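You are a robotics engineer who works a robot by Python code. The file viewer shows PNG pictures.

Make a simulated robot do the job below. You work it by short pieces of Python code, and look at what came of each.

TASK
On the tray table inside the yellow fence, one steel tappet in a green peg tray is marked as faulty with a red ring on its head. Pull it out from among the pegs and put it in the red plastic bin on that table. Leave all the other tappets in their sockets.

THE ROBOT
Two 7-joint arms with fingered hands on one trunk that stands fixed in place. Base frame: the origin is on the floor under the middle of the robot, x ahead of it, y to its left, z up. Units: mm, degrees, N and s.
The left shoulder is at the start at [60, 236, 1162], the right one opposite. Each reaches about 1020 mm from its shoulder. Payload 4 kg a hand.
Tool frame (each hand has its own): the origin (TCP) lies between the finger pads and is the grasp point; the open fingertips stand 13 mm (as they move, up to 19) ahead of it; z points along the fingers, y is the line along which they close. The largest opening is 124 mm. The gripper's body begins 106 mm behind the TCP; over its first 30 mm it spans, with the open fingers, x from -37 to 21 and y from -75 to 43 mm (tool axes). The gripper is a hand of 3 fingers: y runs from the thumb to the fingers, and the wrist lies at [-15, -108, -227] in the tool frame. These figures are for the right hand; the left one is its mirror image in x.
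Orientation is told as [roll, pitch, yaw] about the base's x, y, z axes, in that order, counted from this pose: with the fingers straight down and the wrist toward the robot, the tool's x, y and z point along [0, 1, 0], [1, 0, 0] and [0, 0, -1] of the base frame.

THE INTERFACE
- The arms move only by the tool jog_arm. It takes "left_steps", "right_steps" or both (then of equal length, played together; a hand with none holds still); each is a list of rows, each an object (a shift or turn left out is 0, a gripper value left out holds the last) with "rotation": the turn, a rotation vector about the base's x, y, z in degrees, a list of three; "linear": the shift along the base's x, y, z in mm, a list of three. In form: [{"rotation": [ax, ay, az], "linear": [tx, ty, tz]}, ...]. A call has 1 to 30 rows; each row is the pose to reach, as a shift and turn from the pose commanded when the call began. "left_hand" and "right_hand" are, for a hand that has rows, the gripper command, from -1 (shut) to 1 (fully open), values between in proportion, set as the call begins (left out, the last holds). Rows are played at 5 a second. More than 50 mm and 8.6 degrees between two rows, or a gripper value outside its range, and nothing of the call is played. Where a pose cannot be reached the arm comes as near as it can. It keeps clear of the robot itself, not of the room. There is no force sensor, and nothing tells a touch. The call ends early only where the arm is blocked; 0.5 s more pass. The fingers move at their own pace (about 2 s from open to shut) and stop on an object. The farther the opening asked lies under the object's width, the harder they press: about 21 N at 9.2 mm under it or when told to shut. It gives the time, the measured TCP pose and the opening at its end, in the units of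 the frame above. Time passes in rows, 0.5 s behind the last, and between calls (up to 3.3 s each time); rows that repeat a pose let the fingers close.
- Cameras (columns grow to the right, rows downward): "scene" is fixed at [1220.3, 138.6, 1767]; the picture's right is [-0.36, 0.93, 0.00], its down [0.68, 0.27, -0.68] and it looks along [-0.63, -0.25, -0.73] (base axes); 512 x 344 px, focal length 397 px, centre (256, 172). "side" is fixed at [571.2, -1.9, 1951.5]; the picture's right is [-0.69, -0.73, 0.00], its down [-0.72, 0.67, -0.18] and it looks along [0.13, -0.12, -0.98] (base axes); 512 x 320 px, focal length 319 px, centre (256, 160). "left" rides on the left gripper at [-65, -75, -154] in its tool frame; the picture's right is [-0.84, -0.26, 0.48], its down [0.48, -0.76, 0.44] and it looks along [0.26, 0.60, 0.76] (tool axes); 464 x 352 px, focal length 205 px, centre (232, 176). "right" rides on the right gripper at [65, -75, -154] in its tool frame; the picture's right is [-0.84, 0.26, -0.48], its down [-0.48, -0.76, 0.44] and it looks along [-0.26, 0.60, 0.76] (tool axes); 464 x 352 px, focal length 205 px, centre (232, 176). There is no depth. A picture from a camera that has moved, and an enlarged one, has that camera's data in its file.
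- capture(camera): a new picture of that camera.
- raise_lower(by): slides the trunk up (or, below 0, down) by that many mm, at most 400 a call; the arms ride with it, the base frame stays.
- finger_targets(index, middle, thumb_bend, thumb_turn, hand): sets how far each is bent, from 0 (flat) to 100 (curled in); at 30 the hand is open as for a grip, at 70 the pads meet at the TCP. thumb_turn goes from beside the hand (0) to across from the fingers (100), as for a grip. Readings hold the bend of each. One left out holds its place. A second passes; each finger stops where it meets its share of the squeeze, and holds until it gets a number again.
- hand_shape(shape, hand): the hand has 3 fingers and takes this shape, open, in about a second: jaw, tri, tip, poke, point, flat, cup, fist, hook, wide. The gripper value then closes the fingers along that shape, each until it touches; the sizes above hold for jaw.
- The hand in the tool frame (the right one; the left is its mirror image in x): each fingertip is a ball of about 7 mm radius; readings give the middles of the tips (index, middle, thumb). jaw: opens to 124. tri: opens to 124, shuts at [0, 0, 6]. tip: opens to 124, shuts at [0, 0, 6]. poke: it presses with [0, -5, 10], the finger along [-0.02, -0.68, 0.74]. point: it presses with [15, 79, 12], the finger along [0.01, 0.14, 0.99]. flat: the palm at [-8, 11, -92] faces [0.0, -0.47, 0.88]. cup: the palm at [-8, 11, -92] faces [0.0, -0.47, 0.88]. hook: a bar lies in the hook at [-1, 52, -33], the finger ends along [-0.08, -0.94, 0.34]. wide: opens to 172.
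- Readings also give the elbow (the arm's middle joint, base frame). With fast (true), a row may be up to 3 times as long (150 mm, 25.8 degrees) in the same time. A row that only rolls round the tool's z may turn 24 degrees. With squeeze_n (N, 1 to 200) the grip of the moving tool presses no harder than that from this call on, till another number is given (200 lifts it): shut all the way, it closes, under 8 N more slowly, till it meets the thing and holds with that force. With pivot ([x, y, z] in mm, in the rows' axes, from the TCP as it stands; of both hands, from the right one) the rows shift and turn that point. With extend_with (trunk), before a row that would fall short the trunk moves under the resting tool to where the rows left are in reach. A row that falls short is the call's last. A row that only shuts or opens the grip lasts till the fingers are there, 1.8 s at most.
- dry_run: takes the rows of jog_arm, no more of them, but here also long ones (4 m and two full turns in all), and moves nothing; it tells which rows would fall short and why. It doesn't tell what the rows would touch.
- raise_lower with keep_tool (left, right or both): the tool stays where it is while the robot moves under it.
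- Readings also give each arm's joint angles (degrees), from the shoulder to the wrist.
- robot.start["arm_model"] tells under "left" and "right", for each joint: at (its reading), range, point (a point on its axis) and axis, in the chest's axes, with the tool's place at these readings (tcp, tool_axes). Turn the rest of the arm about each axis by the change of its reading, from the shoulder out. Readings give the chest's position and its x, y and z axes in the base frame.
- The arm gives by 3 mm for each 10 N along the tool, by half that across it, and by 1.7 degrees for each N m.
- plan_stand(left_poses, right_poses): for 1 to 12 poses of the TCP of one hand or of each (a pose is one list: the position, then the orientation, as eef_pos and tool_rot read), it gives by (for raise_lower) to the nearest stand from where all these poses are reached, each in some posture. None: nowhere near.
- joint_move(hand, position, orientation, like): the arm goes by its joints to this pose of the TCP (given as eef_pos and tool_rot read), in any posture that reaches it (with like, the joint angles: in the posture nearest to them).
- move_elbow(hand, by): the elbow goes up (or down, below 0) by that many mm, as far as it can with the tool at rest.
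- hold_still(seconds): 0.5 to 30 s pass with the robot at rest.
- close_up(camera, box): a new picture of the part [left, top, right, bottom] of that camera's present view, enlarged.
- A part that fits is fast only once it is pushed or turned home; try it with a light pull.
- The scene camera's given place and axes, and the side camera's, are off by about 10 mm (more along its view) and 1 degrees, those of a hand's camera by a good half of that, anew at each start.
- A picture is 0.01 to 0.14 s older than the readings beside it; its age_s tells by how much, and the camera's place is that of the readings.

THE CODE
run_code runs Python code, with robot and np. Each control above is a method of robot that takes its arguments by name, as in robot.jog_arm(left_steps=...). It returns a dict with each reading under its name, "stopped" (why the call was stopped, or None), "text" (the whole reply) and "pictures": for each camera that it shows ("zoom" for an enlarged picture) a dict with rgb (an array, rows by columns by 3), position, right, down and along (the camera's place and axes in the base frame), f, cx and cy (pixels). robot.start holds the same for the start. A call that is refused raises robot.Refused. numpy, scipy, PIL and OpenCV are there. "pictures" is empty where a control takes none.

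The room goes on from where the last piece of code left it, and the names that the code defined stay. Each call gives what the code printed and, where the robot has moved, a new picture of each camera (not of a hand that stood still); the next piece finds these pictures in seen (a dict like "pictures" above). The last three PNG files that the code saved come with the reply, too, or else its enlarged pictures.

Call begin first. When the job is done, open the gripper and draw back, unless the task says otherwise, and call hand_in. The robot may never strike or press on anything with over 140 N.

Request:
begin()

```text
The code runs in /workdir/runs/start0.
t: 0.0
left_eef_pos: [584.6, 138.8, 1327.6]
left_tool_rot: [0.0, 0.1, 0.0]
left_gripper_width: 123.7
left_shape: jaw
left_bend: [30.0, 30.0, 30.0, 98.0]
left_fingertips: [[-8.5, 69.0, 4.3], [8.7, 68.7, 5.2], [0.1, -69.5, 1.9]]
left_joint angles: [-25.6, 8.2, 1.5, 94.8, -39.3, 55.3, 37.0]
left_elbow: [147.5, 331.3, 1543.5]
right_eef_pos: [508.6, -250.1, 1321.8]
right_tool_rot: [-0.1, 0.1, 0.1]
right_gripper_width: 123.7
right_shape: jaw
right_bend: [30.0, 30.0, 30.0, 98.0]
right_fingertips: [[8.7, 69.2, 5.0], [-9.2, 69.5, 5.4], [0.2, -69.2, 1.8]]
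right_joint angles: [-3.3, -8.3, 12.3, 108.3, -31.2, 50.7, 23.0]
right_elbow: [39.0, -364.4, 1540.0]
trunk travel left (down, up): [-525.0, 65.0]
chest position: [1.1, -1.0, 1161.3]
chest axes: [[1.0, -0.0002, -0.0012], [0.0002, 1.0, 0.0002], [0.0012, -0.0002, 1.0]]
at 0 s; pictures: scene, right, left, side
```

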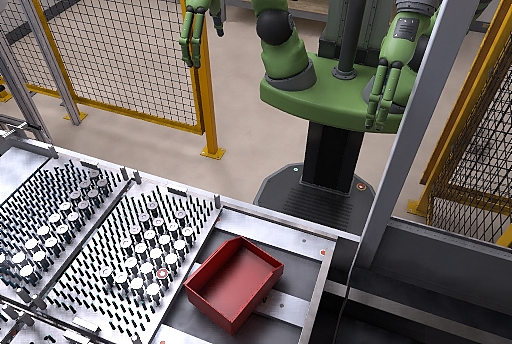

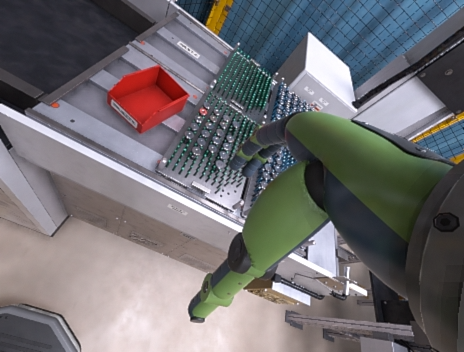

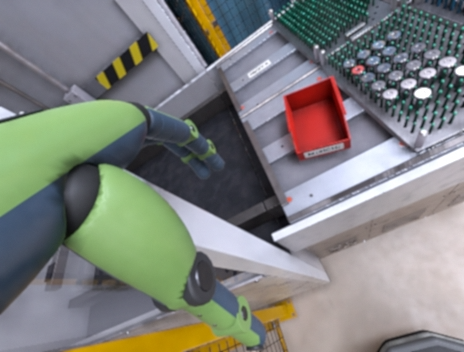

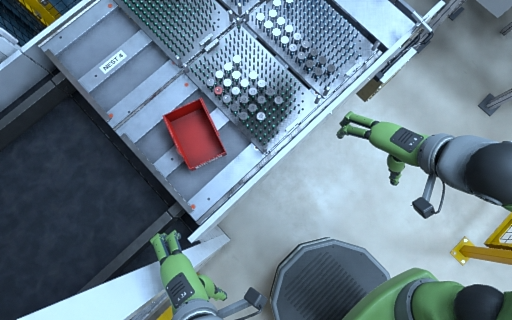

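```python
from PIL import Image
import json
print(robot.start.keys())
P=robot.start['pictures']
for k,v in P.items():
    print(k,{a:(b if a!='rgb' else b.shape) for a,b in v.items()})
print(robot.start['arm_model'])
z1=robot.close_up(camera='scene',box=[100,200,230,320])
z2=robot.close_up(camera='side',box=[180,40,300,140])
z3=robot.close_up(camera='right',box=[160,70,270,180])
for z in (z1,z2,z3):
    print({a:(b if a!='rgb' else b.shape) for a,b in z['pictures']['zoom'].items()})
```

```text
dict_keys(['stopped', 'text', 't', 'left_eef_pos', 'left_tool_rot', 'left_gripper_width', 'left_shape', 'left_bend', 'left_fingertips', 'left_joint angles', 'left_elbow', 'right_eef_pos', 'right_tool_rot', 'right_gripper_width', 'right_shape', 'right_bend', 'right_fingertips', 'right_joint angles', 'right_elbow', 'trunk travel left (down, up)', 'chest position', 'chest axes', 'pictures', 'arm_model'])
scene {'position': array([1220.3,  138.6, 1767. ]), 'right': array([-0.3642,  0.9313,  0.    ]), 'down': array([ 0.682 ,  0.2667, -0.681 ]), 'along': array([-0.6343, -0.248 , -0.7323]), 'f': 397.2, 'cx': 256.0, 'cy': 172.0, 'age_s': 0.097, 'rgb': (344, 512, 3)}
right {'position': array([ 435.3, -183.9, 1474.6]), 'right': array([ 0.2565, -0.8381,  0.4815]), 'down': array([-0.7601, -0.4826, -0.4351]), 'along': array([ 0.597 , -0.2544, -0.7608]), 'f': 205.2, 'cx': 232.0, 'cy': 176.0, 'age_s': 0.029, 'rgb': (352, 464, 3)}
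left {'position': array([ 509.5,   72.3, 1484.5]), 'right': array([-0.2567, -0.8371, -0.483 ]), 'down': array([-0.7598,  0.4837, -0.4344]), 'along': array([ 0.5973,  0.2555, -0.7602]), 'f': 205.2, 'cx': 232.0, 'cy': 176.0, 'age_s': 0.024, 'rgb': (352, 464, 3)}
side {'position': array([ 5.7120e+02, -1.9000e+00,  1.9515e+03]), 'right': array([-0.6852, -0.7284,  0.    ]), 'down': array([-0.717 ,  0.6745, -0.1762]), 'along': array([ 0.1283, -0.1207, -0.9844]), 'f': 319.0, 'cx': 256.0, 'cy': 160.0, 'age_s': 0.072, 'rgb': (320, 512, 3)}
{'left': {'at': [-25.65, 8.2, 1.48, 94.83, -39.3, 55.3, 37.0], 'range': [[-129.0, 129.0], [-84.0, 118.0], [-147.0, 147.0], [2.0, 147.0], [-164.0, 164.0], [-115.0, 115.0], [-172.0, 172.0]], 'point': [[58.8, 176.8, -161.3], [58.6, 235.8, 0.3], [73.8, 269.4, 113.7], [143.9, 329.2, 379.3], [254.8, 279.8, 409.7], [473.8, 154.8, 395.0], [516.0, 154.8, 339.1]], 'axis': [[-0.0011, 0.3431, 0.9393], [0.4332, 0.8468, -0.3088], [-0.1274, -0.2816, -0.951], [0.4561, 0.8348, -0.3083], [-0.8669, 0.4951, 0.0581], [0.4803, 0.7986, 0.3627], [-0.603, 0.0003, 0.7978]], 'slides': [False, False, False, False, False, False, False], 'tcp': [581.7, 139.6, 168.4], 'tool_axes': [[0.0004, 1.0, -0.0001], [1.0, -0.0004, 0.0015], [0.0015, -0.0001, -1.0]]}, 'right': {'at': [-3.27, -8.33, 12.33, 108.28, -31.22, 50.69, 22.99], 'range': [[-129.0, 129.0], [-84.0, 118.0], [-147.0, 147.0], [2.0, 147.0], [-164.0, 164.0], [-115.0, 115.0], [-172.0, 172.0]], 'point': [[58.8, -176.4, -161.3], [58.6, -235.3, 0.4], [41.2, -276.7, 110.9], [38.1, -365.2, 377.7], [157.3, -339.8, 406.0], [397.3, -263.4, 386.8], [439.5, -263.5, 330.9]], 'axis': [[0.0011, 0.3427, -0.9395], [-0.0575, 0.9379, 0.3421], [-0.1457, -0.3469, 0.9265], [-0.2671, 0.9156, 0.3007], [0.9502, 0.3021, -0.076], [-0.3115, 0.9206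, -0.2356], [0.6029, -0.0001, -0.7978]], 'slides': [False, False, False, False, False, False, False], 'tcp': [505.2, -248.4, 160.2], 'tool_axes': [[0.0, 1.0, -0.0001], [1.0, 0.0, 0.0014], [0.0014, -0.0001, -1.0]]}}
{'position': array([1220.3,  138.6, 1767. ]), 'right': array([-0.3642,  0.9313,  0.    ]), 'down': array([ 0.682 ,  0.2667, -0.681 ]), 'along': array([-0.6343, -0.248 , -0.7323]), 'f': 1138.7, 'cx': 516.9, 'cy': -80.3, 'age_s': 0.097, 'rgb': (344, 512, 3)}
{'position': array([ 5.7120e+02, -1.9000e+00,  1.9515e+03]), 'right': array([-0.6852, -0.7284,  0.    ]), 'down': array([-0.717 ,  0.6745, -0.1762]), 'along': array([ 0.1283, -0.1207, -0.9844]), 'f': 1020.7, 'cx': 307.2, 'cy': 384.0, 'age_s': 0.072, 'rgb': (320, 512, 3)}
{'position': array([ 435.3, -183.9, 1474.6]), 'right': array([ 0.2565, -0.8381,  0.4815]), 'down': array([-0.7601, -0.4826, -0.4351]), 'along': array([ 0.597 , -0.2544, -0.7608]), 'f': 656.5, 'cx': 286.4, 'cy': 339.2, 'age_s': 0.029, 'rgb': (352, 464, 3)}
at 0 s; pictures: 002_zoom.png, 003_zoom.png, 004_zoom.png
```

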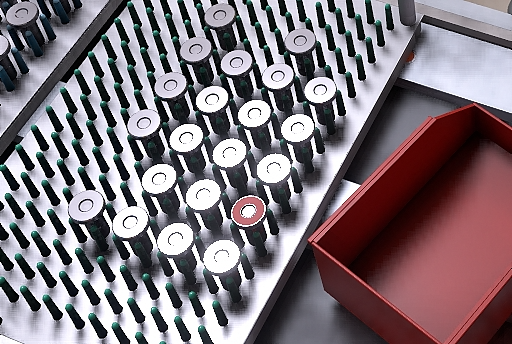

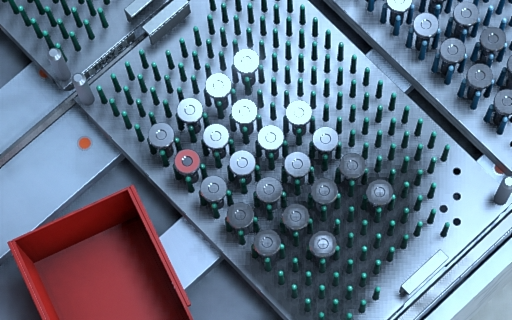

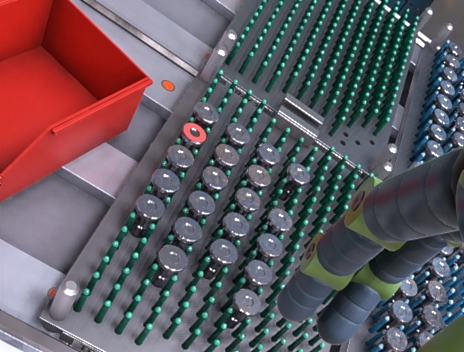

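```python
def ray(c,u,v):
    d=np.array(c['along'])+np.array(c['right'])*(u-c['cx'])/c['f']+np.array(c['down'])*(v-c['cy'])/c['f']
    return np.array(c['position'],float),d/np.linalg.norm(d)
def tri(obs):
    A=np.zeros((3,3));b=np.zeros(3);R=[]
    for c,u,v in obs:
        p,d=ray(c,u,v);M=np.eye(3)-np.outer(d,d);A+=M;b+=M@p;R.append((p,M))
    x=np.linalg.solve(A,b)
    return x.round(1),[round(float(np.linalg.norm(M@(x-p))),1) for p,M in R]
def proj(c,x):
    d=np.array(x,float)-np.array(c['position']);z=d@np.array(c['along'])
    return np.array([c['cx']+c['f']*(d@np.array(c['right']))/z,c['cy']+c['f']*(d@np.array(c['down']))/z])
def onz(c,u,v,z):
    p,d=ray(c,u,v);return p+d*(z-p[2])/d[2]
Z1,Z2,Z3=[z['pictures']['zoom'] for z in (z1,z2,z3)]
z4=robot.close_up(camera='left',box=[330,20,464,130]);Z4=z4['pictures']['zoom']
print(tri([(Z1,248,211),(Z2,187,161),(Z3,194,132),(P['left'],358,70)]))
print(tri([(Z3,194,132),(P['left'],358,70)]))
print(tri([(Z1,248,211),(Z2,187,161)]))
z5=robot.close_up(camera='scene',box=[130,240,195,305])
z6=robot.close_up(camera='right',box=[180,90,230,140])
```

```text
(array([ 923.1, -176.6, 1058.7]), [5.1, 6.7, 4.5, 11.0])
(array([ 912.7, -175.6, 1071.5]), [6.9, 6.9])
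(array([ 922.3, -178.1, 1044.9]), [1.6, 1.6])
at 0 s; pictures: 005_zoom.png, 006_zoom.png, 007_zoom.png
```

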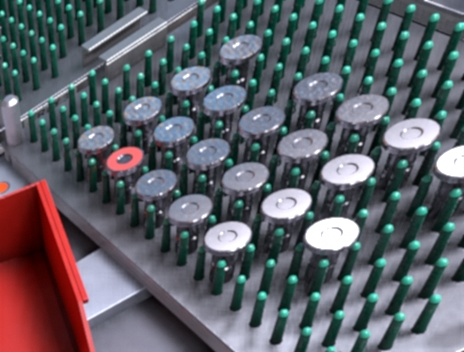

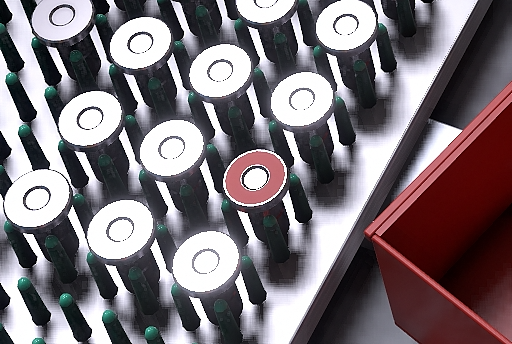

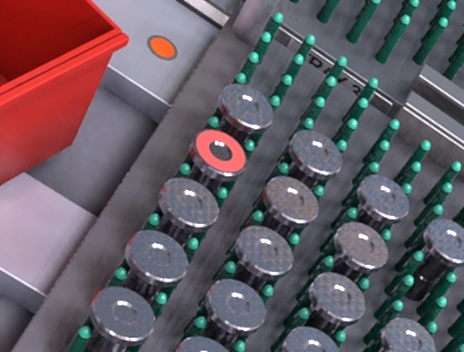

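```python
pairs={'red':((248,211),(187,161),(194,132)),
'far':((221,257),(160,135),(205,112)),
'near':((273,168),(212,188),(180,156)),
'near2':((297,128),(239,215),(165,181)),
'near3':((320,89),(265,242),(149,207)),
'r_far':((175,240),(190,110),(236,133)),
'r_mid':((203,194),(216,136),(225,155)),
'r_near':((229,153),(242,162),(214,178)),
'r_near2':((254,114),(268,188),(201,202)),
}
for k,(a,b,c) in pairs.items():
    print(k,tri([(Z1,*a),(Z2,*b)]),onz(Z2,*b,1048).round(1),onz(Z3,*c,1048).round(1))
# bin rim corners
for a,b in [((184,287),(201,98)),((232,331),(164,115)),((283,266),(189,169)),((242,237),(226,153))]:
    print(tri([(P['scene'],*a),(P['side'],*b)]))
for k in P: Image.fromarray(P[k]['rgb']).resize((P[k]['rgb'].shape[1]*2,P[k]['rgb'].shape[0]*2),Image.LANCZOS).save(k+'_s.png') if k!='left' else None
```

```text
red (array([ 922.3, -178.1, 1044.9]), [1.6, 1.6]) [ 920.4 -176.  1048. ] [ 929.5 -174.1 1048. ]
far (array([ 959. , -177.2, 1045.1]), [1.8, 1.8]) [ 957.  -174.8 1048. ] [ 962.7 -173.4 1048. ]
near (array([ 886.3, -177.7, 1046. ]), [2.3, 2.3]) [ 884.8 -175.2 1048. ] [ 891.7 -174.3 1048. ]
near2 (array([ 849.9, -178.4, 1045. ]), [2.3, 2.3]) [ 848.1 -175.7 1048. ] [ 854.9 -174.2 1048. ]
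near3 (array([ 813.8, -178.2, 1046.5]), [2.4, 2.4]) [ 812.5 -175.5 1048. ] [ 819.1 -173.9 1048. ]
r_far (array([ 959. , -214.7, 1043. ]), [1.3, 1.3]) [ 956.3 -212.2 1048. ] [ 961.9 -208.7 1048. ]
r_mid (array([ 922.2, -214.8, 1044.6]), [1.5, 1.5]) [ 920.2 -212.5 1048. ] [ 925.9 -209.2 1048. ]
r_near (array([ 886.4, -215.3, 1044.2]), [1.6, 1.6]) [ 884.5 -212.8 1048. ] [ 891.  -210.1 1048. ]
r_near2 (array([ 850.7, -215.4, 1044.5]), [1.5, 1.5]) [ 849.  -213.1 1048. ] [ 856.1 -209.8 1048. ]
(array([ 935.8, -121.5, 1054. ]), [0.4, 0.4])
(array([ 975.7,   -5.7, 1041.5]), [1.7, 1.7])
(array([ 807.5,   42. , 1027.5]), [4.1, 4.1])
(array([ 769.6,  -68.1, 1022. ]), [2.8, 2.8])
at 0 s; pictures: scene_s.png, right_s.png, side_s.png
```

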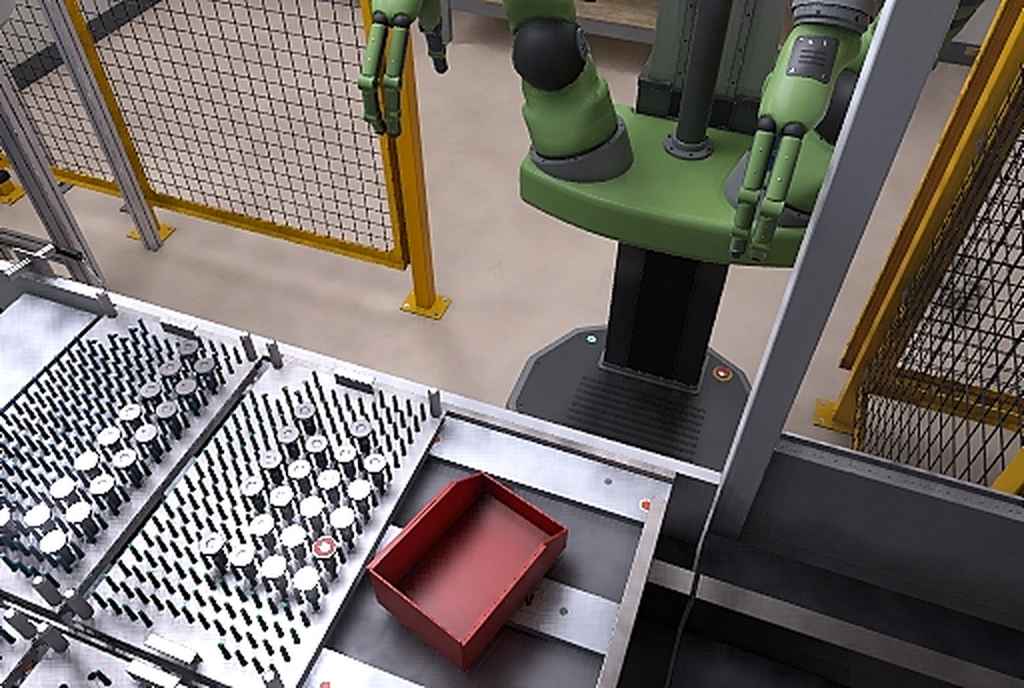

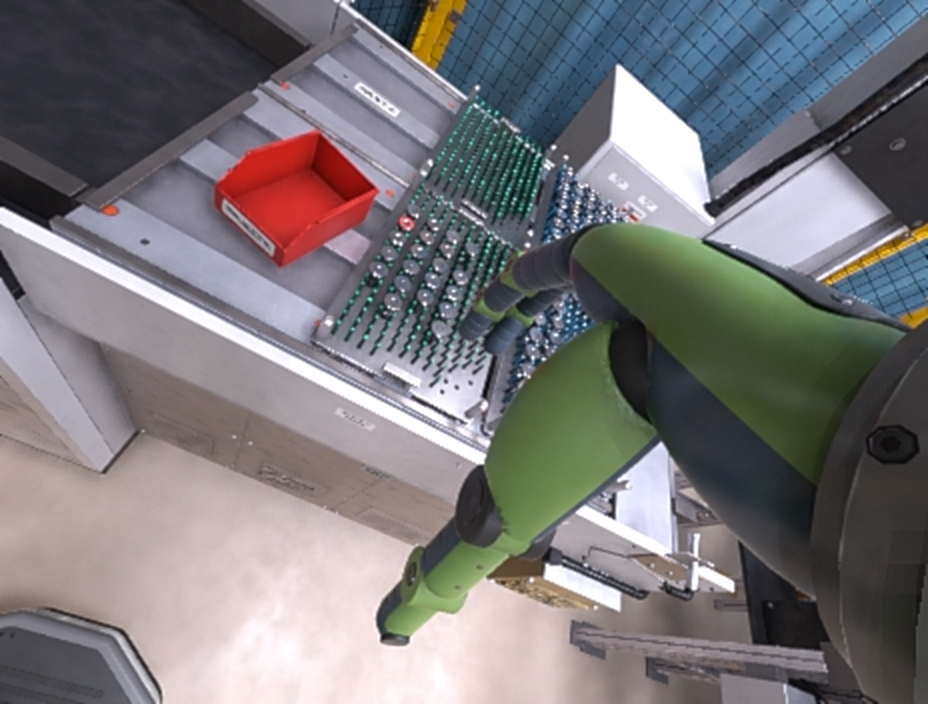

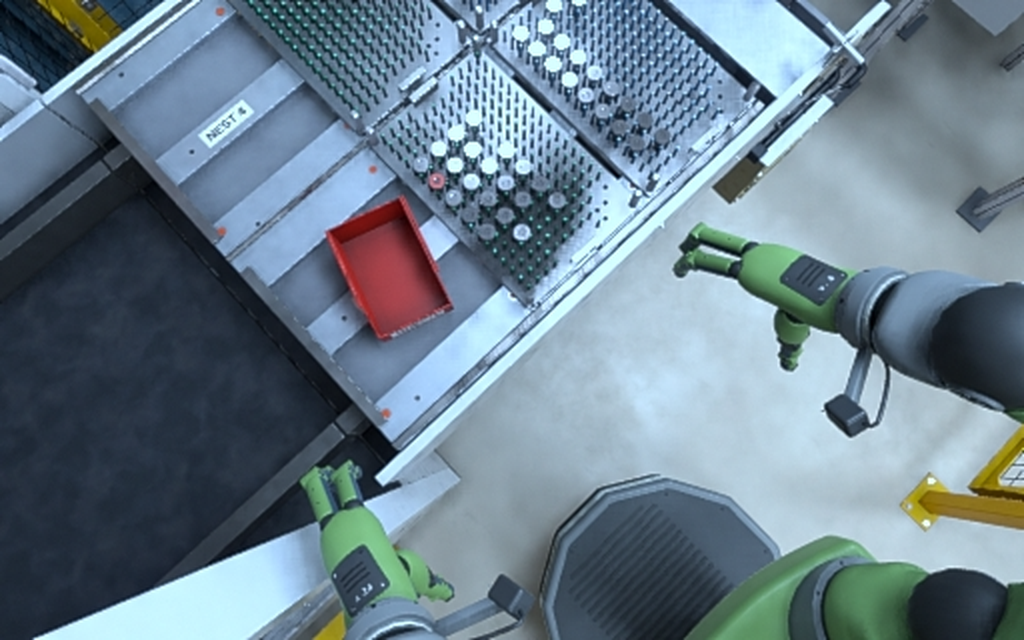

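```python
def st(r,h='right'):
    print(r.get('stopped'),'t',r['t'],r[h+'_eef_pos'],r[h+'_tool_rot'],'w',r[h+'_gripper_width'],r[h+'_shape'],r[h+'_bend'],r[h+'_fingertips'])
r=robot.hand_shape(shape='tip',hand='right');st(r)
for g in (0.3,0,-0.3,-0.45,-0.6,-0.8):
    r=robot.jog_arm(right_steps=[{}]*3,right_hand=g);print(g,end=' ');st(r)
r=robot.jog_arm(right_steps=[{}]*3,right_hand=-0.45);st(r)
print(r['text'])
z=robot.close_up(camera='scene',box=[150,0,260,80])
z=robot.close_up(camera='side',box=[310,80,450,200])
```

```text
None t 0.9 [508.9, -249.6, 1321.9] [-0.1, 0.1, 0.1] w 123.4 tip [30.0, 91.0, 30.0, 98.0] [[-0.1, 69.4, 4.9], [-8.4, -7.3, -53.6], [0.2, -69.2, 1.8]]
0.3 None t 3.6 [507.3, -250.0, 1321.6] [-0.1, 0.1, 0.1] w 80.0 tip [44.0, 93.0, 45.0, 99.0] [[0.4, 47.1, 4.9], [-9.2, -7.8, -57.7], [-0.2, -47.7, 5.3]]
0 None t 5.0 [507.5, -249.9, 1321.5] [-0.1, 0.1, 0.1] w 62.3 tip [50.0, 93.0, 50.0, 100.0] [[-0.3, 38.2, 5.7], [-9.2, -7.8, -57.7], [-0.2, -40.0, 5.8]]
-0.3 None t 6.3 [507.5, -250.0, 1321.5] [-0.1, 0.1, 0.1] w 44.4 tip [56.0, 93.0, 55.0, 100.0] [[0.5, 28.7, 5.5], [-9.6, -7.2, -58.1], [0.9, -30.8, 7.6]]
-0.45 None t 7.8 [507.5, -250.0, 1321.5] [-0.1, 0.1, 0.1] w 35.8 tip [59.0, 93.0, 59.0, 100.0] [[0.3, 23.3, 5.2], [-8.3, -7.5, -58.8], [0.7, -25.5, 7.9]]
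-0.6 None t 9.2 [507.5, -250.0, 1321.5] [-0.1, 0.1, 0.1] w 25.4 tip [63.0, 93.0, 62.0, 100.0] [[0.2, 18.8, 5.4], [-9.2, -7.1, -59.3], [0.8, -19.8, 8.5]]
-0.8 None t 10.4 [507.5, -249.9, 1321.5] [-0.1, 0.1, 0.1] w 13.7 tip [67.0, 93.0, 66.0, 100.0] [[-0.9, 13.3, 3.9], [-9.0, -7.1, -57.6], [1.1, -14.1, 7.6]]
None t 11.7 [507.5, -250.0, 1321.5] [-0.1, 0.1, 0.1] w 33.7 tip [60.0, 93.0, 60.0, 100.0] [[0.0, 23.9, 5.2], [-9.0, -7.8, -58.8], [0.9, -23.9, 8.0]]
t: 11.7
left_eef_pos: [584.9, 139.1, 1327.6]
left_tool_rot: [0.0, 0.1, 0.0]
left_gripper_width: 123.7
left_shape: jaw
left_bend: [30.0, 30.0, 30.0, 98.0]
left_fingertips: [[-8.5, 69.0, 4.3], [8.7, 68.7, 5.2], [0.1, -69.5, 1.9]]
left_joint angles: [-25.6, 8.3, 1.5, 94.7, -39.2, 55.4, 36.9]
left_elbow: [147.5, 331.3, 1543.5]
right_eef_pos: [507.5, -250.0, 1321.5]
right_tool_rot: [-0.1, 0.1, 0.1]
right_gripper_width: 33.7
right_shape: tip
right_bend: [60.0, 93.0, 60.0, 100.0]
right_fingertips: [[0.0, 23.9, 5.2], [-9.0, -7.8, -58.8], [0.9, -23.9, 8.0]]
right_joint angles: [-3.3, -8.5, 12.3, 108.2, -31.1, 50.9, 22.9]
right_elbow: [41.3, -366.6, 1536.3]
right joints allow a turn about the tool's z of: [110.0, -140.0]
trunk travel left (down, up): [-525.0, 65.0]
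chest position: [1.1, -1.0, 1161.3]
chest axes: [[1.0, 0.0, -0.0012], [0.0, 1.0, 0.0002], [0.0012, -0.0002, 1.0]]
at 12 s; pictures: scene, right, side, 016_zoom.png, 017_zoom.png
```

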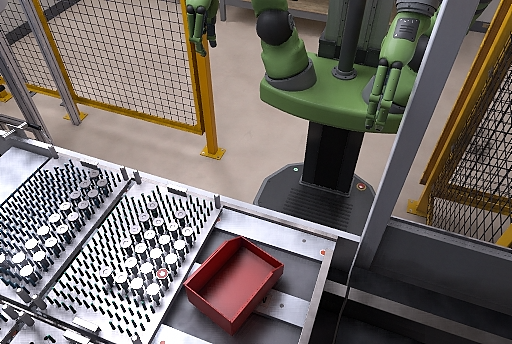

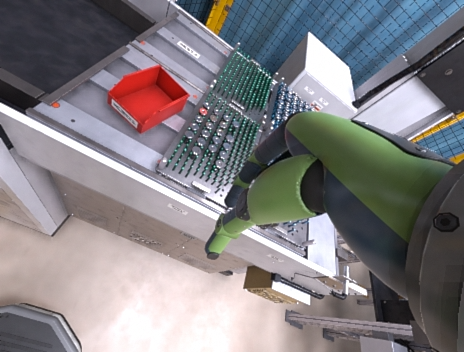

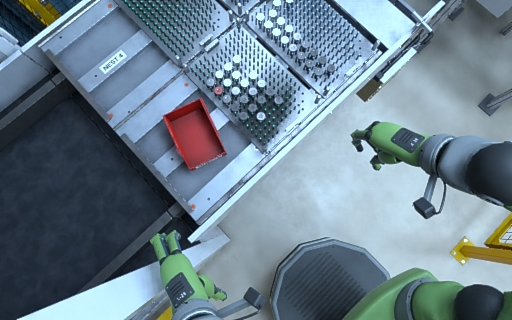

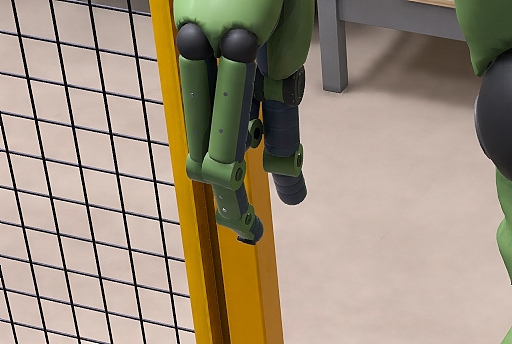

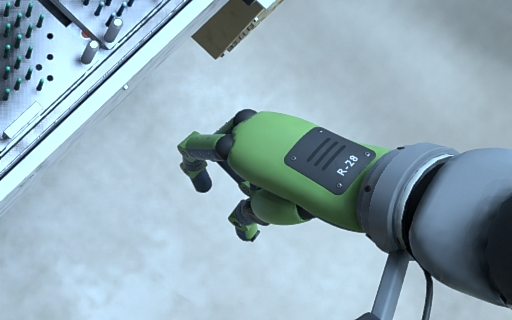

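```python
from scipy.spatial.transform import Rotation as Rot
R0=np.array([[0,1,0],[1,0,0],[0,0,-1.]]).T
def Rm(rpy): return Rot.from_euler('xyz',rpy,degrees=True).as_matrix()@R0
last=r
def rows_to(pos,rpy,step=25,astep=5,frm=None):
    f=frm or last
    p0=np.array(f['right_eef_pos']);Ra=Rm(f['right_tool_rot'])
    d=np.array(pos,float)-p0
    rv=Rot.from_matrix(Rm(rpy)@Ra.T).as_rotvec(degrees=True)
    n=int(max(1,np.ceil(np.linalg.norm(d)/step),np.ceil(np.linalg.norm(rv)/astep)))
    return [{'linear':(d*i/n).tolist(),'rotation':(rv*i/n).tolist()} for i in range(1,n+1)]
for rpy in ([0,0,45],[-8,0,45],[-12,0,45],[-16,0,45],[-20,0,45],[0,-8,45],[0,0,-45],[8,0,-45],[12,0,-45],[16,0,-45],[0,0,0]):
    try:
        a=robot.plan_stand(right_poses=[[922,-177,1050]+rpy,[922,-177,1130]+rpy])
        print(rpy,a['text'][:200].replace('\n',' | '))
    except Exception as e: print(rpy,e)
a=robot.dry_run(right_steps=rows_to([922,-177,1130],[-16,0,45]));print(a['text'])
z=robot.close_up(camera='right',box=[180,110,340,280])
```

```text
[0, 0, 45] by: None
[-8, 0, 45] by: None
[-12, 0, 45] by: None
[-16, 0, 45] by: None
[-20, 0, 45] by: None
[0, -8, 45] by: None
[0, 0, -45] by: None
[8, 0, -45] by: None
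[12, 0, -45] by: None
[16, 0, -45] by: None
[0, 0, 0] by: None
every row is in reach
right fingertips at the last pose, as now bent (base frame): [[939.0, -160.0, 1125.0], [910.0, -176.0, 1188.0], [905.0, -193.0, 1122.0]]
at 12 s; pictures: scene, side, 031_zoom.png
```

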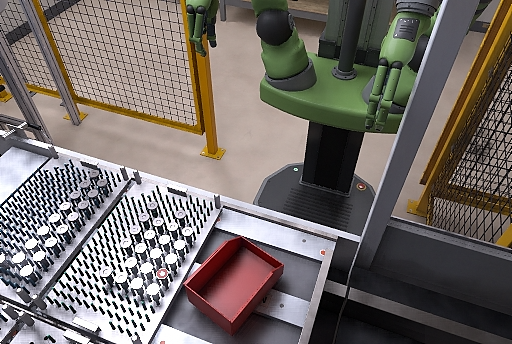

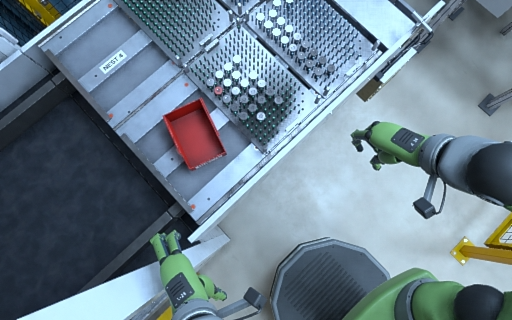

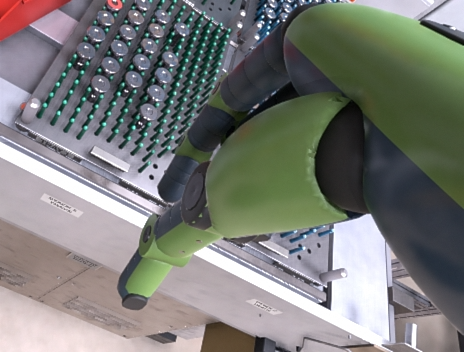

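```python
def wristd(pos,rpy,sz=1161.7):
    w=np.array(pos)+Rm(rpy)@np.array([-15,-108,-227.]);return round(float(np.linalg.norm(w-np.array([59.7,-236.3,sz]))),0)
for rpy in ([0,0,45],[-12,0,45],[-16,0,45],[-20,0,45],[-25,0,45],[-16,-8,45],[0,-15,45],[16,0,-45],[20,0,-45],[25,0,-45],[0,-15,-45]):
    rows=rows_to([922,-177,1130],rpy)
    l=rows[-1]
    rows+= [{'linear':(np.array(l['linear'])+[0,0,-20*i]).tolist(),'rotation':l['rotation']} for i in range(1,5)]
    a=robot.dry_run(right_steps=rows)
    b=robot.plan_stand(right_poses=[[922,-177,1050]+rpy])
    print(rpy,wristd([922,-177,1050],rpy),wristd([922,-177,1130],rpy),a['text'][:400].replace('\n',' | '),'||',b['text'])
```

```text
[0, 0, 45] 805.0 821.0 right hand would fall short: row 17, 18, 19, 20, 21, 22, 23 (row 17: the arm is stretched; short by 3.0 mm and 0.0 degrees; no clear posture reaches the last pose from here; it does with the tool turned by [0.0, -30.0, 0.0] degrees about the base axes; with extend_with the robot looks for a place from which the rows are in reach) | right fingertips at the last pose, as now bent (base frame): [[938.0 || by: None
[-12, 0, 45] 771.0 787.0 right hand would fall short: row 19, 20 (row 19: the arm is stretched; short by 15.0 mm and 2.0 degrees; another posture of the arm reaches the last pose; with extend_with the robot looks for a place from which the rows are in reach) | right fingertips at the last pose, as now bent (base frame): [[939.0, -159.0, 1045.0], [913.0, -179.0, 1108.0], [905.0, -193.0, 1042.0]] || by: None
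[-16, 0, 45] 760.0 776.0 every row is in reach | right fingertips at the last pose, as now bent (base frame): [[939.0, -160.0, 1045.0], [910.0, -176.0, 1108.0], [905.0, -193.0, 1042.0]] || by: None
[-20, 0, 45] 749.0 765.0 every row is in reach | right fingertips at the last pose, as now bent (base frame): [[940.0, -160.0, 1045.0], [908.0, -173.0, 1107.0], [906.0, -194.0, 1042.0]] || by: None
[-25, 0, 45] 736.0 751.0 every row is in reach | right fingertips at the last pose, as now bent (base frame): [[940.0, -160.0, 1045.0], [904.0, -170.0, 1106.0], [906.0, -194.0, 1042.0]] || by: None
[-16, -8, 45] 737.0 751.0 every row is in reach | right fingertips at the last pose, as now bent (base frame): [[940.0, -159.0, 1048.0], [905.0, -182.0, 1106.0], [906.0, -193.0, 1038.0]] || by: None
[0, -15, 45] 765.0 777.0 every row is in reach | right fingertips at the last pose, as now bent (base frame): [[939.0, -158.0, 1051.0], [912.0, -198.0, 1104.0], [906.0, -190.0, 1036.0]] || by: None
[16, 0, -45] 743.0 758.0 every row is in reach | right fingertips at the last pose, as now bent (base frame): [[939.0, -192.0, 1045.0], [898.0, -187.0, 1103.0], [907.0, -156.0, 1042.0]] || by: None
[20, 0, -45] 731.0 746.0 every row is in reach | right fingertips at the last pose, as now bent (base frame): [[939.0, -191.0, 1045.0], [896.0, -190.0, 1101.0], [907.0, -156.0, 1043.0]] || by: 0.0
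[25, 0, -45] 716.0 730.0 every row is in reach | right fingertips at the last pose, as now bent (base frame): [[940.0, -191.0, 1045.0], [892.0, -193.0, 1098.0], [907.0, -156.0, 1043.0]] || by: 0.0
[0, -15, -45] 759.0 771.0 every row is in reach | right fingertips at the last pose, as now bent (base frame): [[939.0, -193.0, 1051.0], [899.0, -166.0, 1104.0], [907.0, -160.0, 1036.0]] || by: None
at 12 s; pictures: scene, side
```

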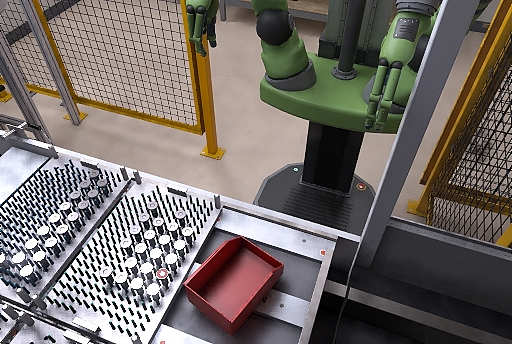

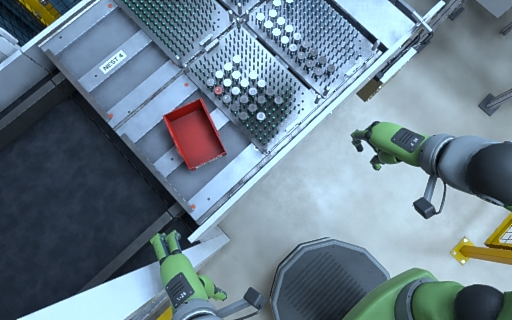

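```python
def go(pos,rpy,step=25,astep=5,hold=1,**kw):
    global last
    rows=rows_to(pos,rpy,step,astep)
    rows+= [rows[-1]]*hold
    assert len(rows)<=30,len(rows)
    last=robot.jog_arm(right_steps=rows,**kw);st(last);print('   elbow',last['right_elbow'],last['right_joint angles'])
    return last
r=go([890,-200,1170],[20,0,-45])
H1=r['pictures']
print(H1.keys())
```

```text
None t 15.8 [888.8, -199.2, 1168.7] [20.1, 0.1, -45.1] w 33.9 tip [59.0, 93.0, 60.0, 100.0] [[0.0, 23.9, 5.2], [-9.0, -7.8, -58.8], [0.9, -23.9, 8.0]]
   elbow [382.7, -269.8, 1401.2] [-8.9, 48.6, 2.0, 54.5, -51.3, 49.4, 79.5]
dict_keys([])
at 16 s; pictures: scene, right, side
```

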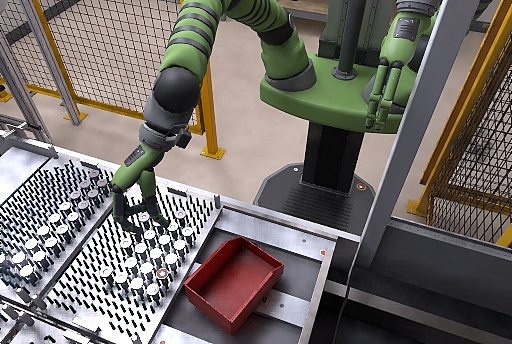

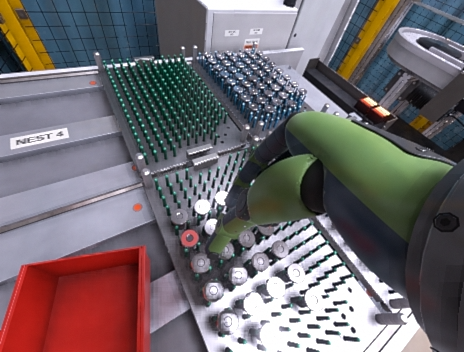

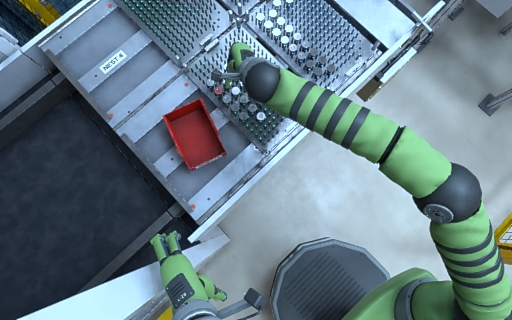

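```python
def zoom(cam,box):
    z=robot.close_up(camera=cam,box=[int(b) for b in box]);return z['pictures']['zoom']
A1=zoom('right',[150,195,250,275])
S1=zoom('scene',[100,180,190,245])
S1b=zoom('scene',[120,245,206,303])
for c in (A1,S1,S1b): print({a:b for a,b in c.items() if a!='rgb'})
def tips(r=None):
    r=r or last
    return np.array(r['right_eef_pos'])+(Rm(r['right_tool_rot'])@np.array(r['right_fingertips']).T).T
L1=dict(last)
print(tips());print([proj(S1,t) for t in tips()],[proj(A1,t) for t in tips()])
```

```text
{'position': array([ 842.6, -139.9, 1334. ]), 'right': array([-0.4927, -0.8548,  0.1635]), 'down': array([-0.7522,  0.3238, -0.5739]), 'along': array([ 0.4376, -0.4056, -0.8025]), 'f': 902.7, 'cx': 372.8, 'cy': -83.6, 'age_s': 0.051}
{'position': array([1220.3,  138.6, 1767. ]), 'right': array([-0.3642,  0.9313,  0.    ]), 'down': array([ 0.682 ,  0.2667, -0.681 ]), 'along': array([-0.6343, -0.248 , -0.7323]), 'f': 2102.2, 'cx': 843.4, 'cy': -42.3, 'age_s': 0.086}
{'position': array([1220.3,  138.6, 1767. ]), 'right': array([-0.3642,  0.9313,  0.    ]), 'down': array([ 0.682 ,  0.2667, -0.681 ]), 'along': array([-0.6343, -0.248 , -0.7323]), 'f': 2356.0, 'cx': 807.6, 'cy': -433.0, 'age_s': 0.086}
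[[ 906.93011357 -214.86184523 1163.77500398]
 [ 863.05808942 -213.96900045 1220.83933894]
 [ 874.46692155 -179.72456932 1161.53826403]]
[array([222.56003178, 254.50748598]), array([259.72143055,  58.59028243]), array([360.13357624, 217.22503046])] [array([393.84633093,  32.17579663]), array([614.33854966,  94.22459534]), array([319.99670788, 249.14488089])]
at 16 s; pictures: 058_zoom.png, 059_zoom.png, 060_zoom.png
```

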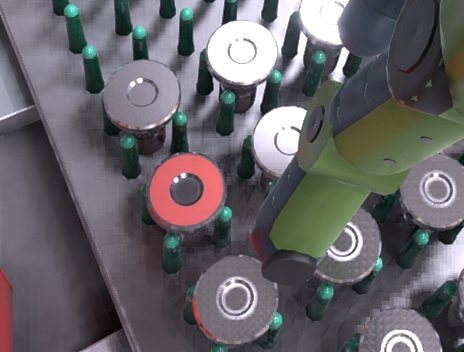

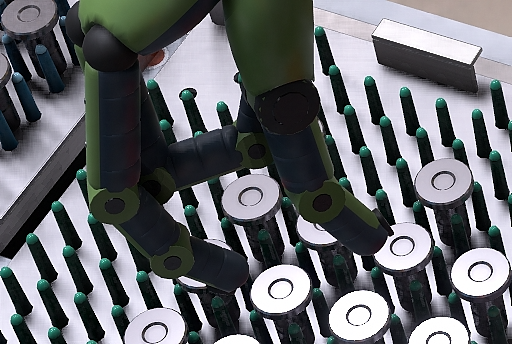

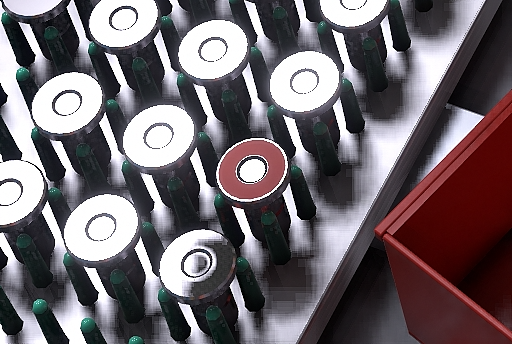

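```python
def totool(x,r=None):
    r=r or last
    return (Rm(r['right_tool_rot']).T@(np.array(x)-np.array(r['right_eef_pos']))).round(1)
for n,a,s in [('thumb IP',(315,122),(320,203)),('thumb MCP',(415,30),(288,108)),('thumb tip',(287,245),(367,236)),('index tip',(365,25),(230,272))]:
    x,e=tri([(A1,*a),(S1,*s)]);print(n,totool(x),e)
print('red',tri([(A1,186,190),(S1b,252,170)]),tri([(A1,186,190),(Z3,194,132)]))
for n,a,s in [('peg -x+y',(172,240),(296,170)),('peg +x+y',(129,142),(268,218)),('peg',(179,119),(225,197))]:
    print(n,tri([(A1,*a),(S1b,*s)]))
for n,c in (('A1',A1),('S1',S1),('S1b',S1b)):
    im=Image.fromarray(c['rgb']);
    if n=='S1': im=Image.fromarray((255*(c['rgb']/255.)**0.55).astype(np.uint8))
    im.resize((im.width*2,im.height*2),Image.LANCZOS).save(n+'.png')
```

```text
thumb IP [ 17.3 -11.8 -13.1] [0.5, 0.5]
thumb MCP [ 21.8 -11.6 -54.2] [0.0, 0.0]
thumb tip [  5.5 -24.2  13.3] [0.1, 0.1]
index tip [ 5.9 23.6  8.8] [0.6, 0.6]
red (array([ 927.7, -175. , 1056.9]), [0.8, 0.8]) (array([ 930.6, -175.5, 1047.5]), [1.4, 1.4])
peg -x+y (array([ 918.3, -166.1, 1046.8]), [1.3, 1.3])
peg +x+y (array([ 944.8, -161.5, 1064.3]), [4.3, 4.3])
peg (array([ 944.2, -177.2, 1067. ]), [4.2, 4.2])
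at 16 s; pictures: A1.png, S1.png, S1b.png
```

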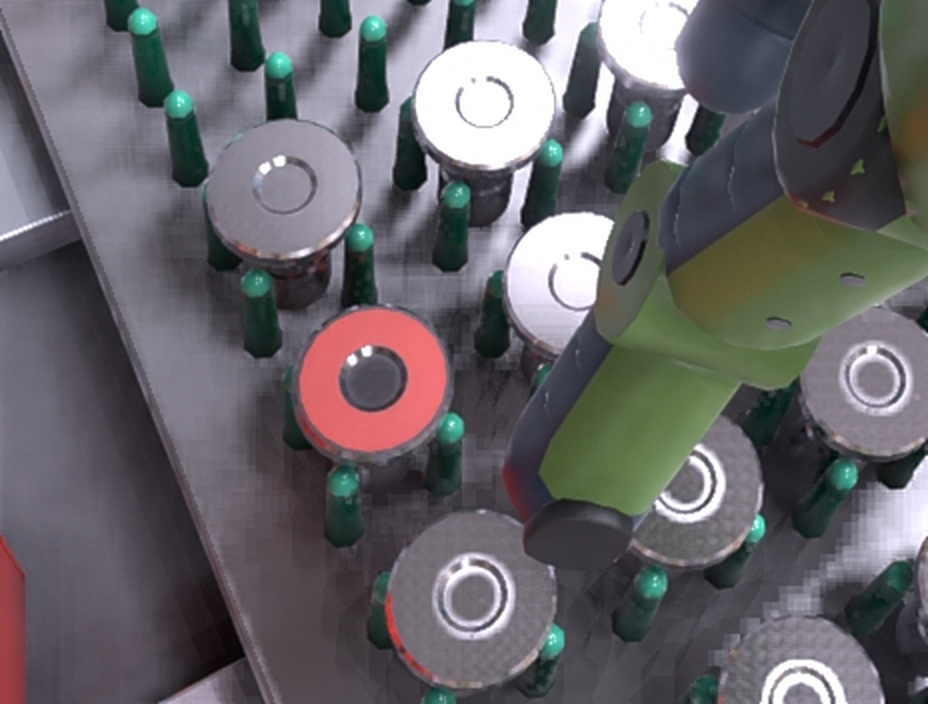

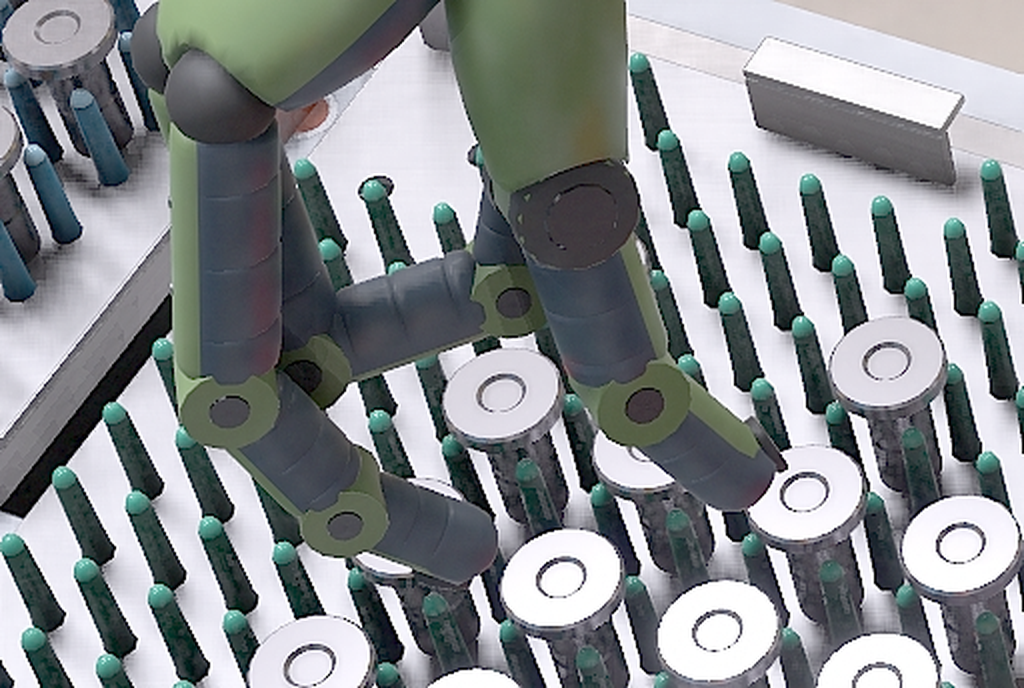

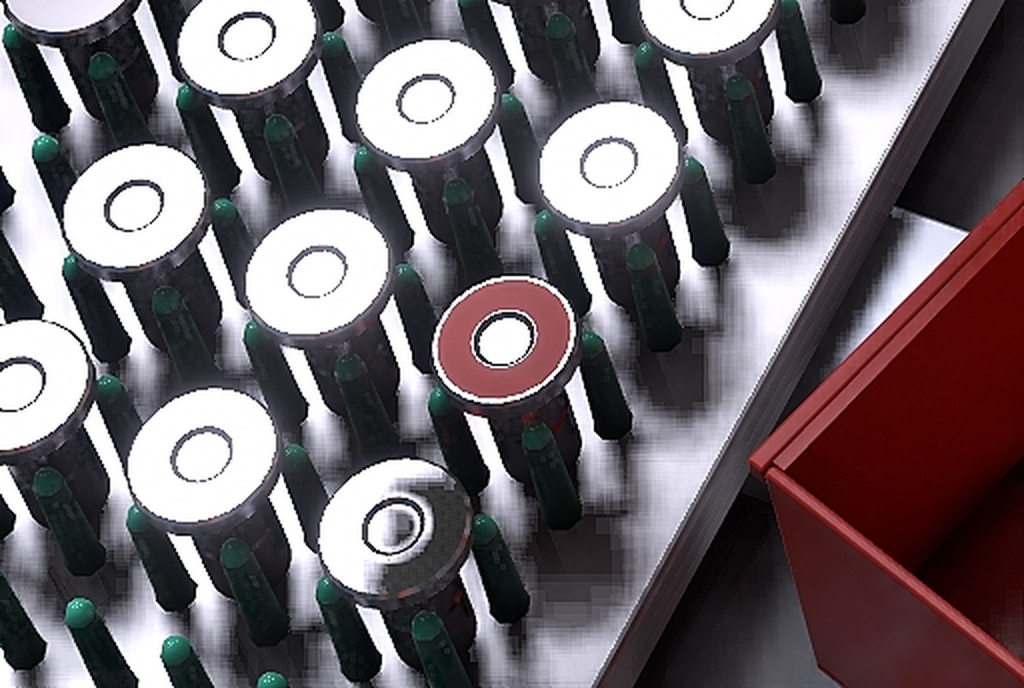

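```python
def gam(c,g=0.55): return (255*(c['rgb']/255.)**g).astype(np.uint8)
ims=[]
for i,t in ((52,66),(48,70),(44,74),(40,78),(36,84),(33,90)):
    last=robot.finger_targets(index=i,thumb_bend=t,hand='right');st(last)
    c=zoom('scene',[100,175,190,240]);ims.append(gam(c)[:,30:430])
Image.fromarray(np.vstack([np.hstack(ims[:3]),np.hstack(ims[3:])])).save('m.png')
from scipy.optimize import least_squares
# peg depth below head top, from S1b
c0=onz(S1b,252,170,1050)
for off,uv in (((9.1,9.1),(268,218)),((-9.1,9.1),(296,172)),((9.1,-9.1),(220,200))):
    s=least_squares(lambda h:proj(S1b,c0+[off[0],off[1],-h[0]])-uv,[10]);print(s.x,s.fun)
c0=onz(A1,186,190,1050)
for off,uv in (((-9.1,9.1),(172,240)),((-9.1,-9.1),(225,213)),((27.4,9.1),(129,142)),((27.4,-9.1),(179,119))):
    s=least_squares(lambda h:proj(A1,c0+[off[0],off[1],-h[0]])-uv,[10]);print(s.x,s.fun)
```

```text
None t 16.7 [888.7, -199.3, 1168.8] [20.1, 0.1, -44.9] w 35.5 fingers [52.0, 93.0, 65.0, 100.0] [[8.3, 34.3, 5.0], [-8.9, -6.7, -57.6], [1.3, -15.5, 8.6]]
None t 17.6 [888.7, -199.3, 1168.7] [20.1, 0.1, -44.9] w 35.0 fingers [48.0, 93.0, 70.0, 100.0] [[7.0, 40.7, 4.3], [-8.9, -6.7, -57.6], [2.4, -8.7, 7.1]]
None t 18.5 [888.7, -199.3, 1168.7] [20.1, 0.1, -44.9] w 31.3 fingers [44.0, 93.0, 73.0, 100.0] [[7.9, 47.5, 5.0], [-8.9, -6.7, -57.6], [4.1, 1.8, 6.5]]
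None t 19.4 [888.7, -199.3, 1168.7] [20.1, 0.1, -44.9] w 26.8 fingers [40.0, 93.0, 78.0, 100.0] [[7.7, 53.3, 5.4], [-9.3, -7.3, -58.2], [5.2, 12.0, 5.7]]
None t 20.8 [888.7, -199.3, 1168.7] [20.1, 0.1, -44.9] w 12.8 fingers [36.0, 93.0, 92.0, 100.0] [[8.3, 58.7, 5.1], [-9.3, -7.3, -58.2], [7.5, 32.2, -0.8]]
None t 21.7 [888.7, -199.3, 1168.7] [20.1, 0.1, -44.9] w 9.5 fingers [33.0, 93.0, 90.0, 100.0] [[8.1, 64.6, 4.9], [-9.3, -7.3, -58.2], [10.5, 41.9, -5.4]]
[11.16820533] [-0.34552773  0.12115994]
[11.19433881] [-1.11041251  0.35905753]
[11.01493989] [ 0.44194279 -0.16654066]
[10.64007793] [-1.66438406  0.09592346]
[10.07524593] [-0.91308949 -0.09208466]
[13.03981012] [-1.89432634  0.27885897]
[12.57950015] [-0.29959431  0.00688875]
at 22 s; pictures: scene, right, side, m.png
```

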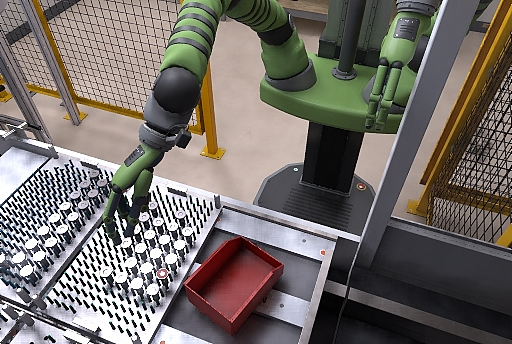

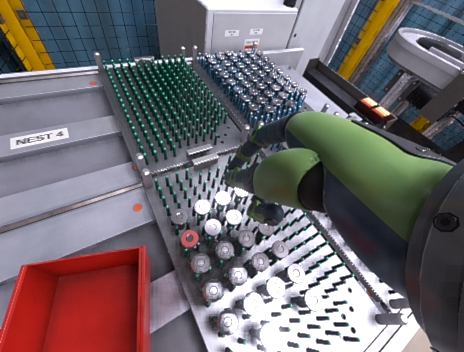

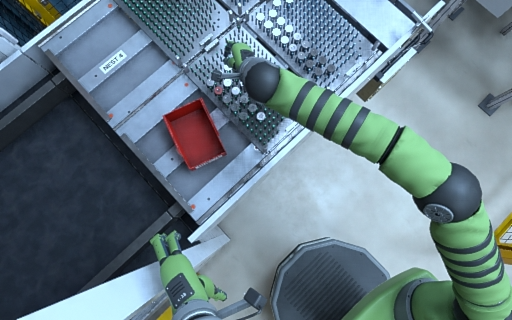

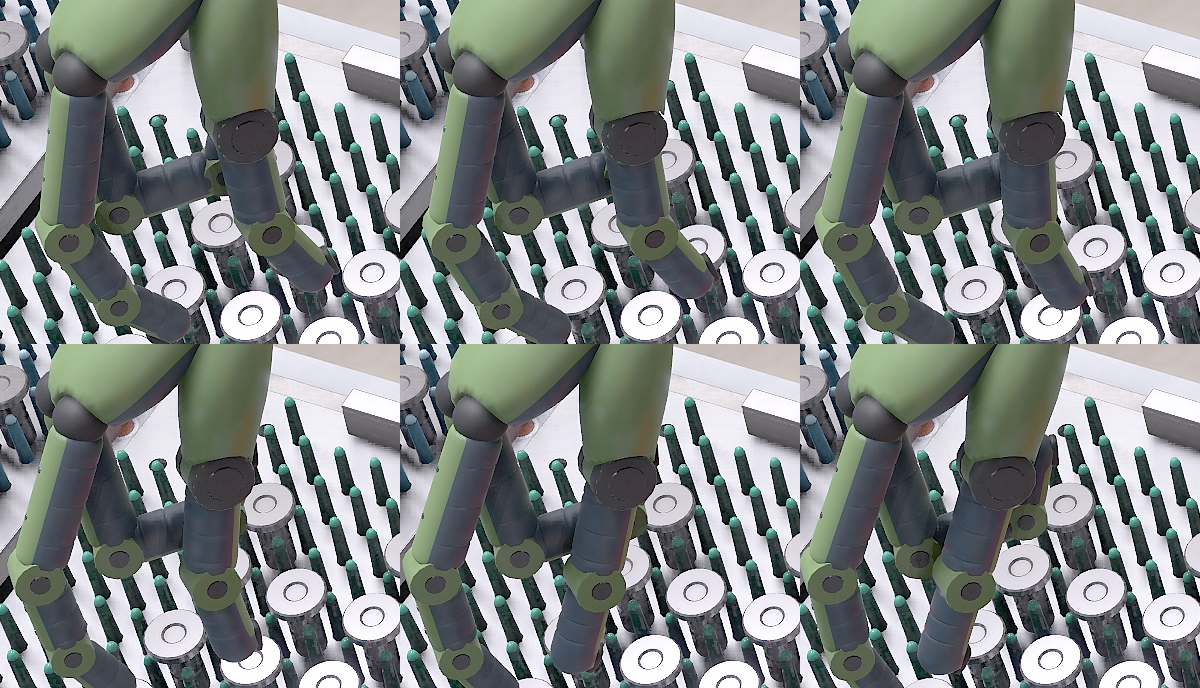

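```python
last=robot.finger_targets(index=38,thumb_bend=76,hand='right');st(last)
last=robot.hold_still(seconds=0.5);st(last)
def pinch_t(r=None):
    r=r or last;f=np.array(r['right_fingertips']);return (f[0]+f[2])/2
def tcp_for(pc,rpy,pt=None):
    return np.array(pc,float)-Rm(rpy)@(pinch_t() if pt is None else pt)
RPY=[-14,0,45]
for z in (1150,1100,1045):
    p=tcp_for([928,-175,z],RPY);print(p,wristd(p,RPY))
p=tcp_for([900,-175,1170],RPY)
rows=rows_to(p,RPY);l=rows[-1]
rows+=[{'linear':(np.array(l['linear'])+d).tolist(),'rotation':l['rotation']} for d in ([28,0,-30],[28,0,-60],[28,0,-90],[28,0,-125])]
print(robot.dry_run(right_steps=rows)['text'])
```

```text
None t 23.1 [888.7, -199.3, 1168.7] [20.1, 0.1, -44.9] w 29.9 fingers [38.0, 93.0, 80.0, 100.0] [[7.8, 56.6, 5.2], [-9.3, -7.3, -58.2], [5.8, 11.7, 6.2]]
None t 23.6 [888.7, -199.3, 1168.7] [20.1, 0.1, -44.9] w 34.6 fingers [38.0, 93.0, 75.0, 100.0] [[7.8, 56.6, 5.2], [-9.3, -7.3, -58.2], [4.9, 6.6, 7.7]]
[ 908.90881103 -200.5979596  1157.79461147] 776.0
[ 908.90881103 -200.5979596  1107.79461147] 764.0
[ 908.90881103 -200.5979596  1052.79461147] 753.0
every row is in reach
right fingertips at the last pose, as now bent (base frame): [[945.0, -155.0, 1047.0], [900.0, -202.0, 1112.0], [912.0, -193.0, 1046.0]]
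at 24 s; pictures: scene, right, side
```

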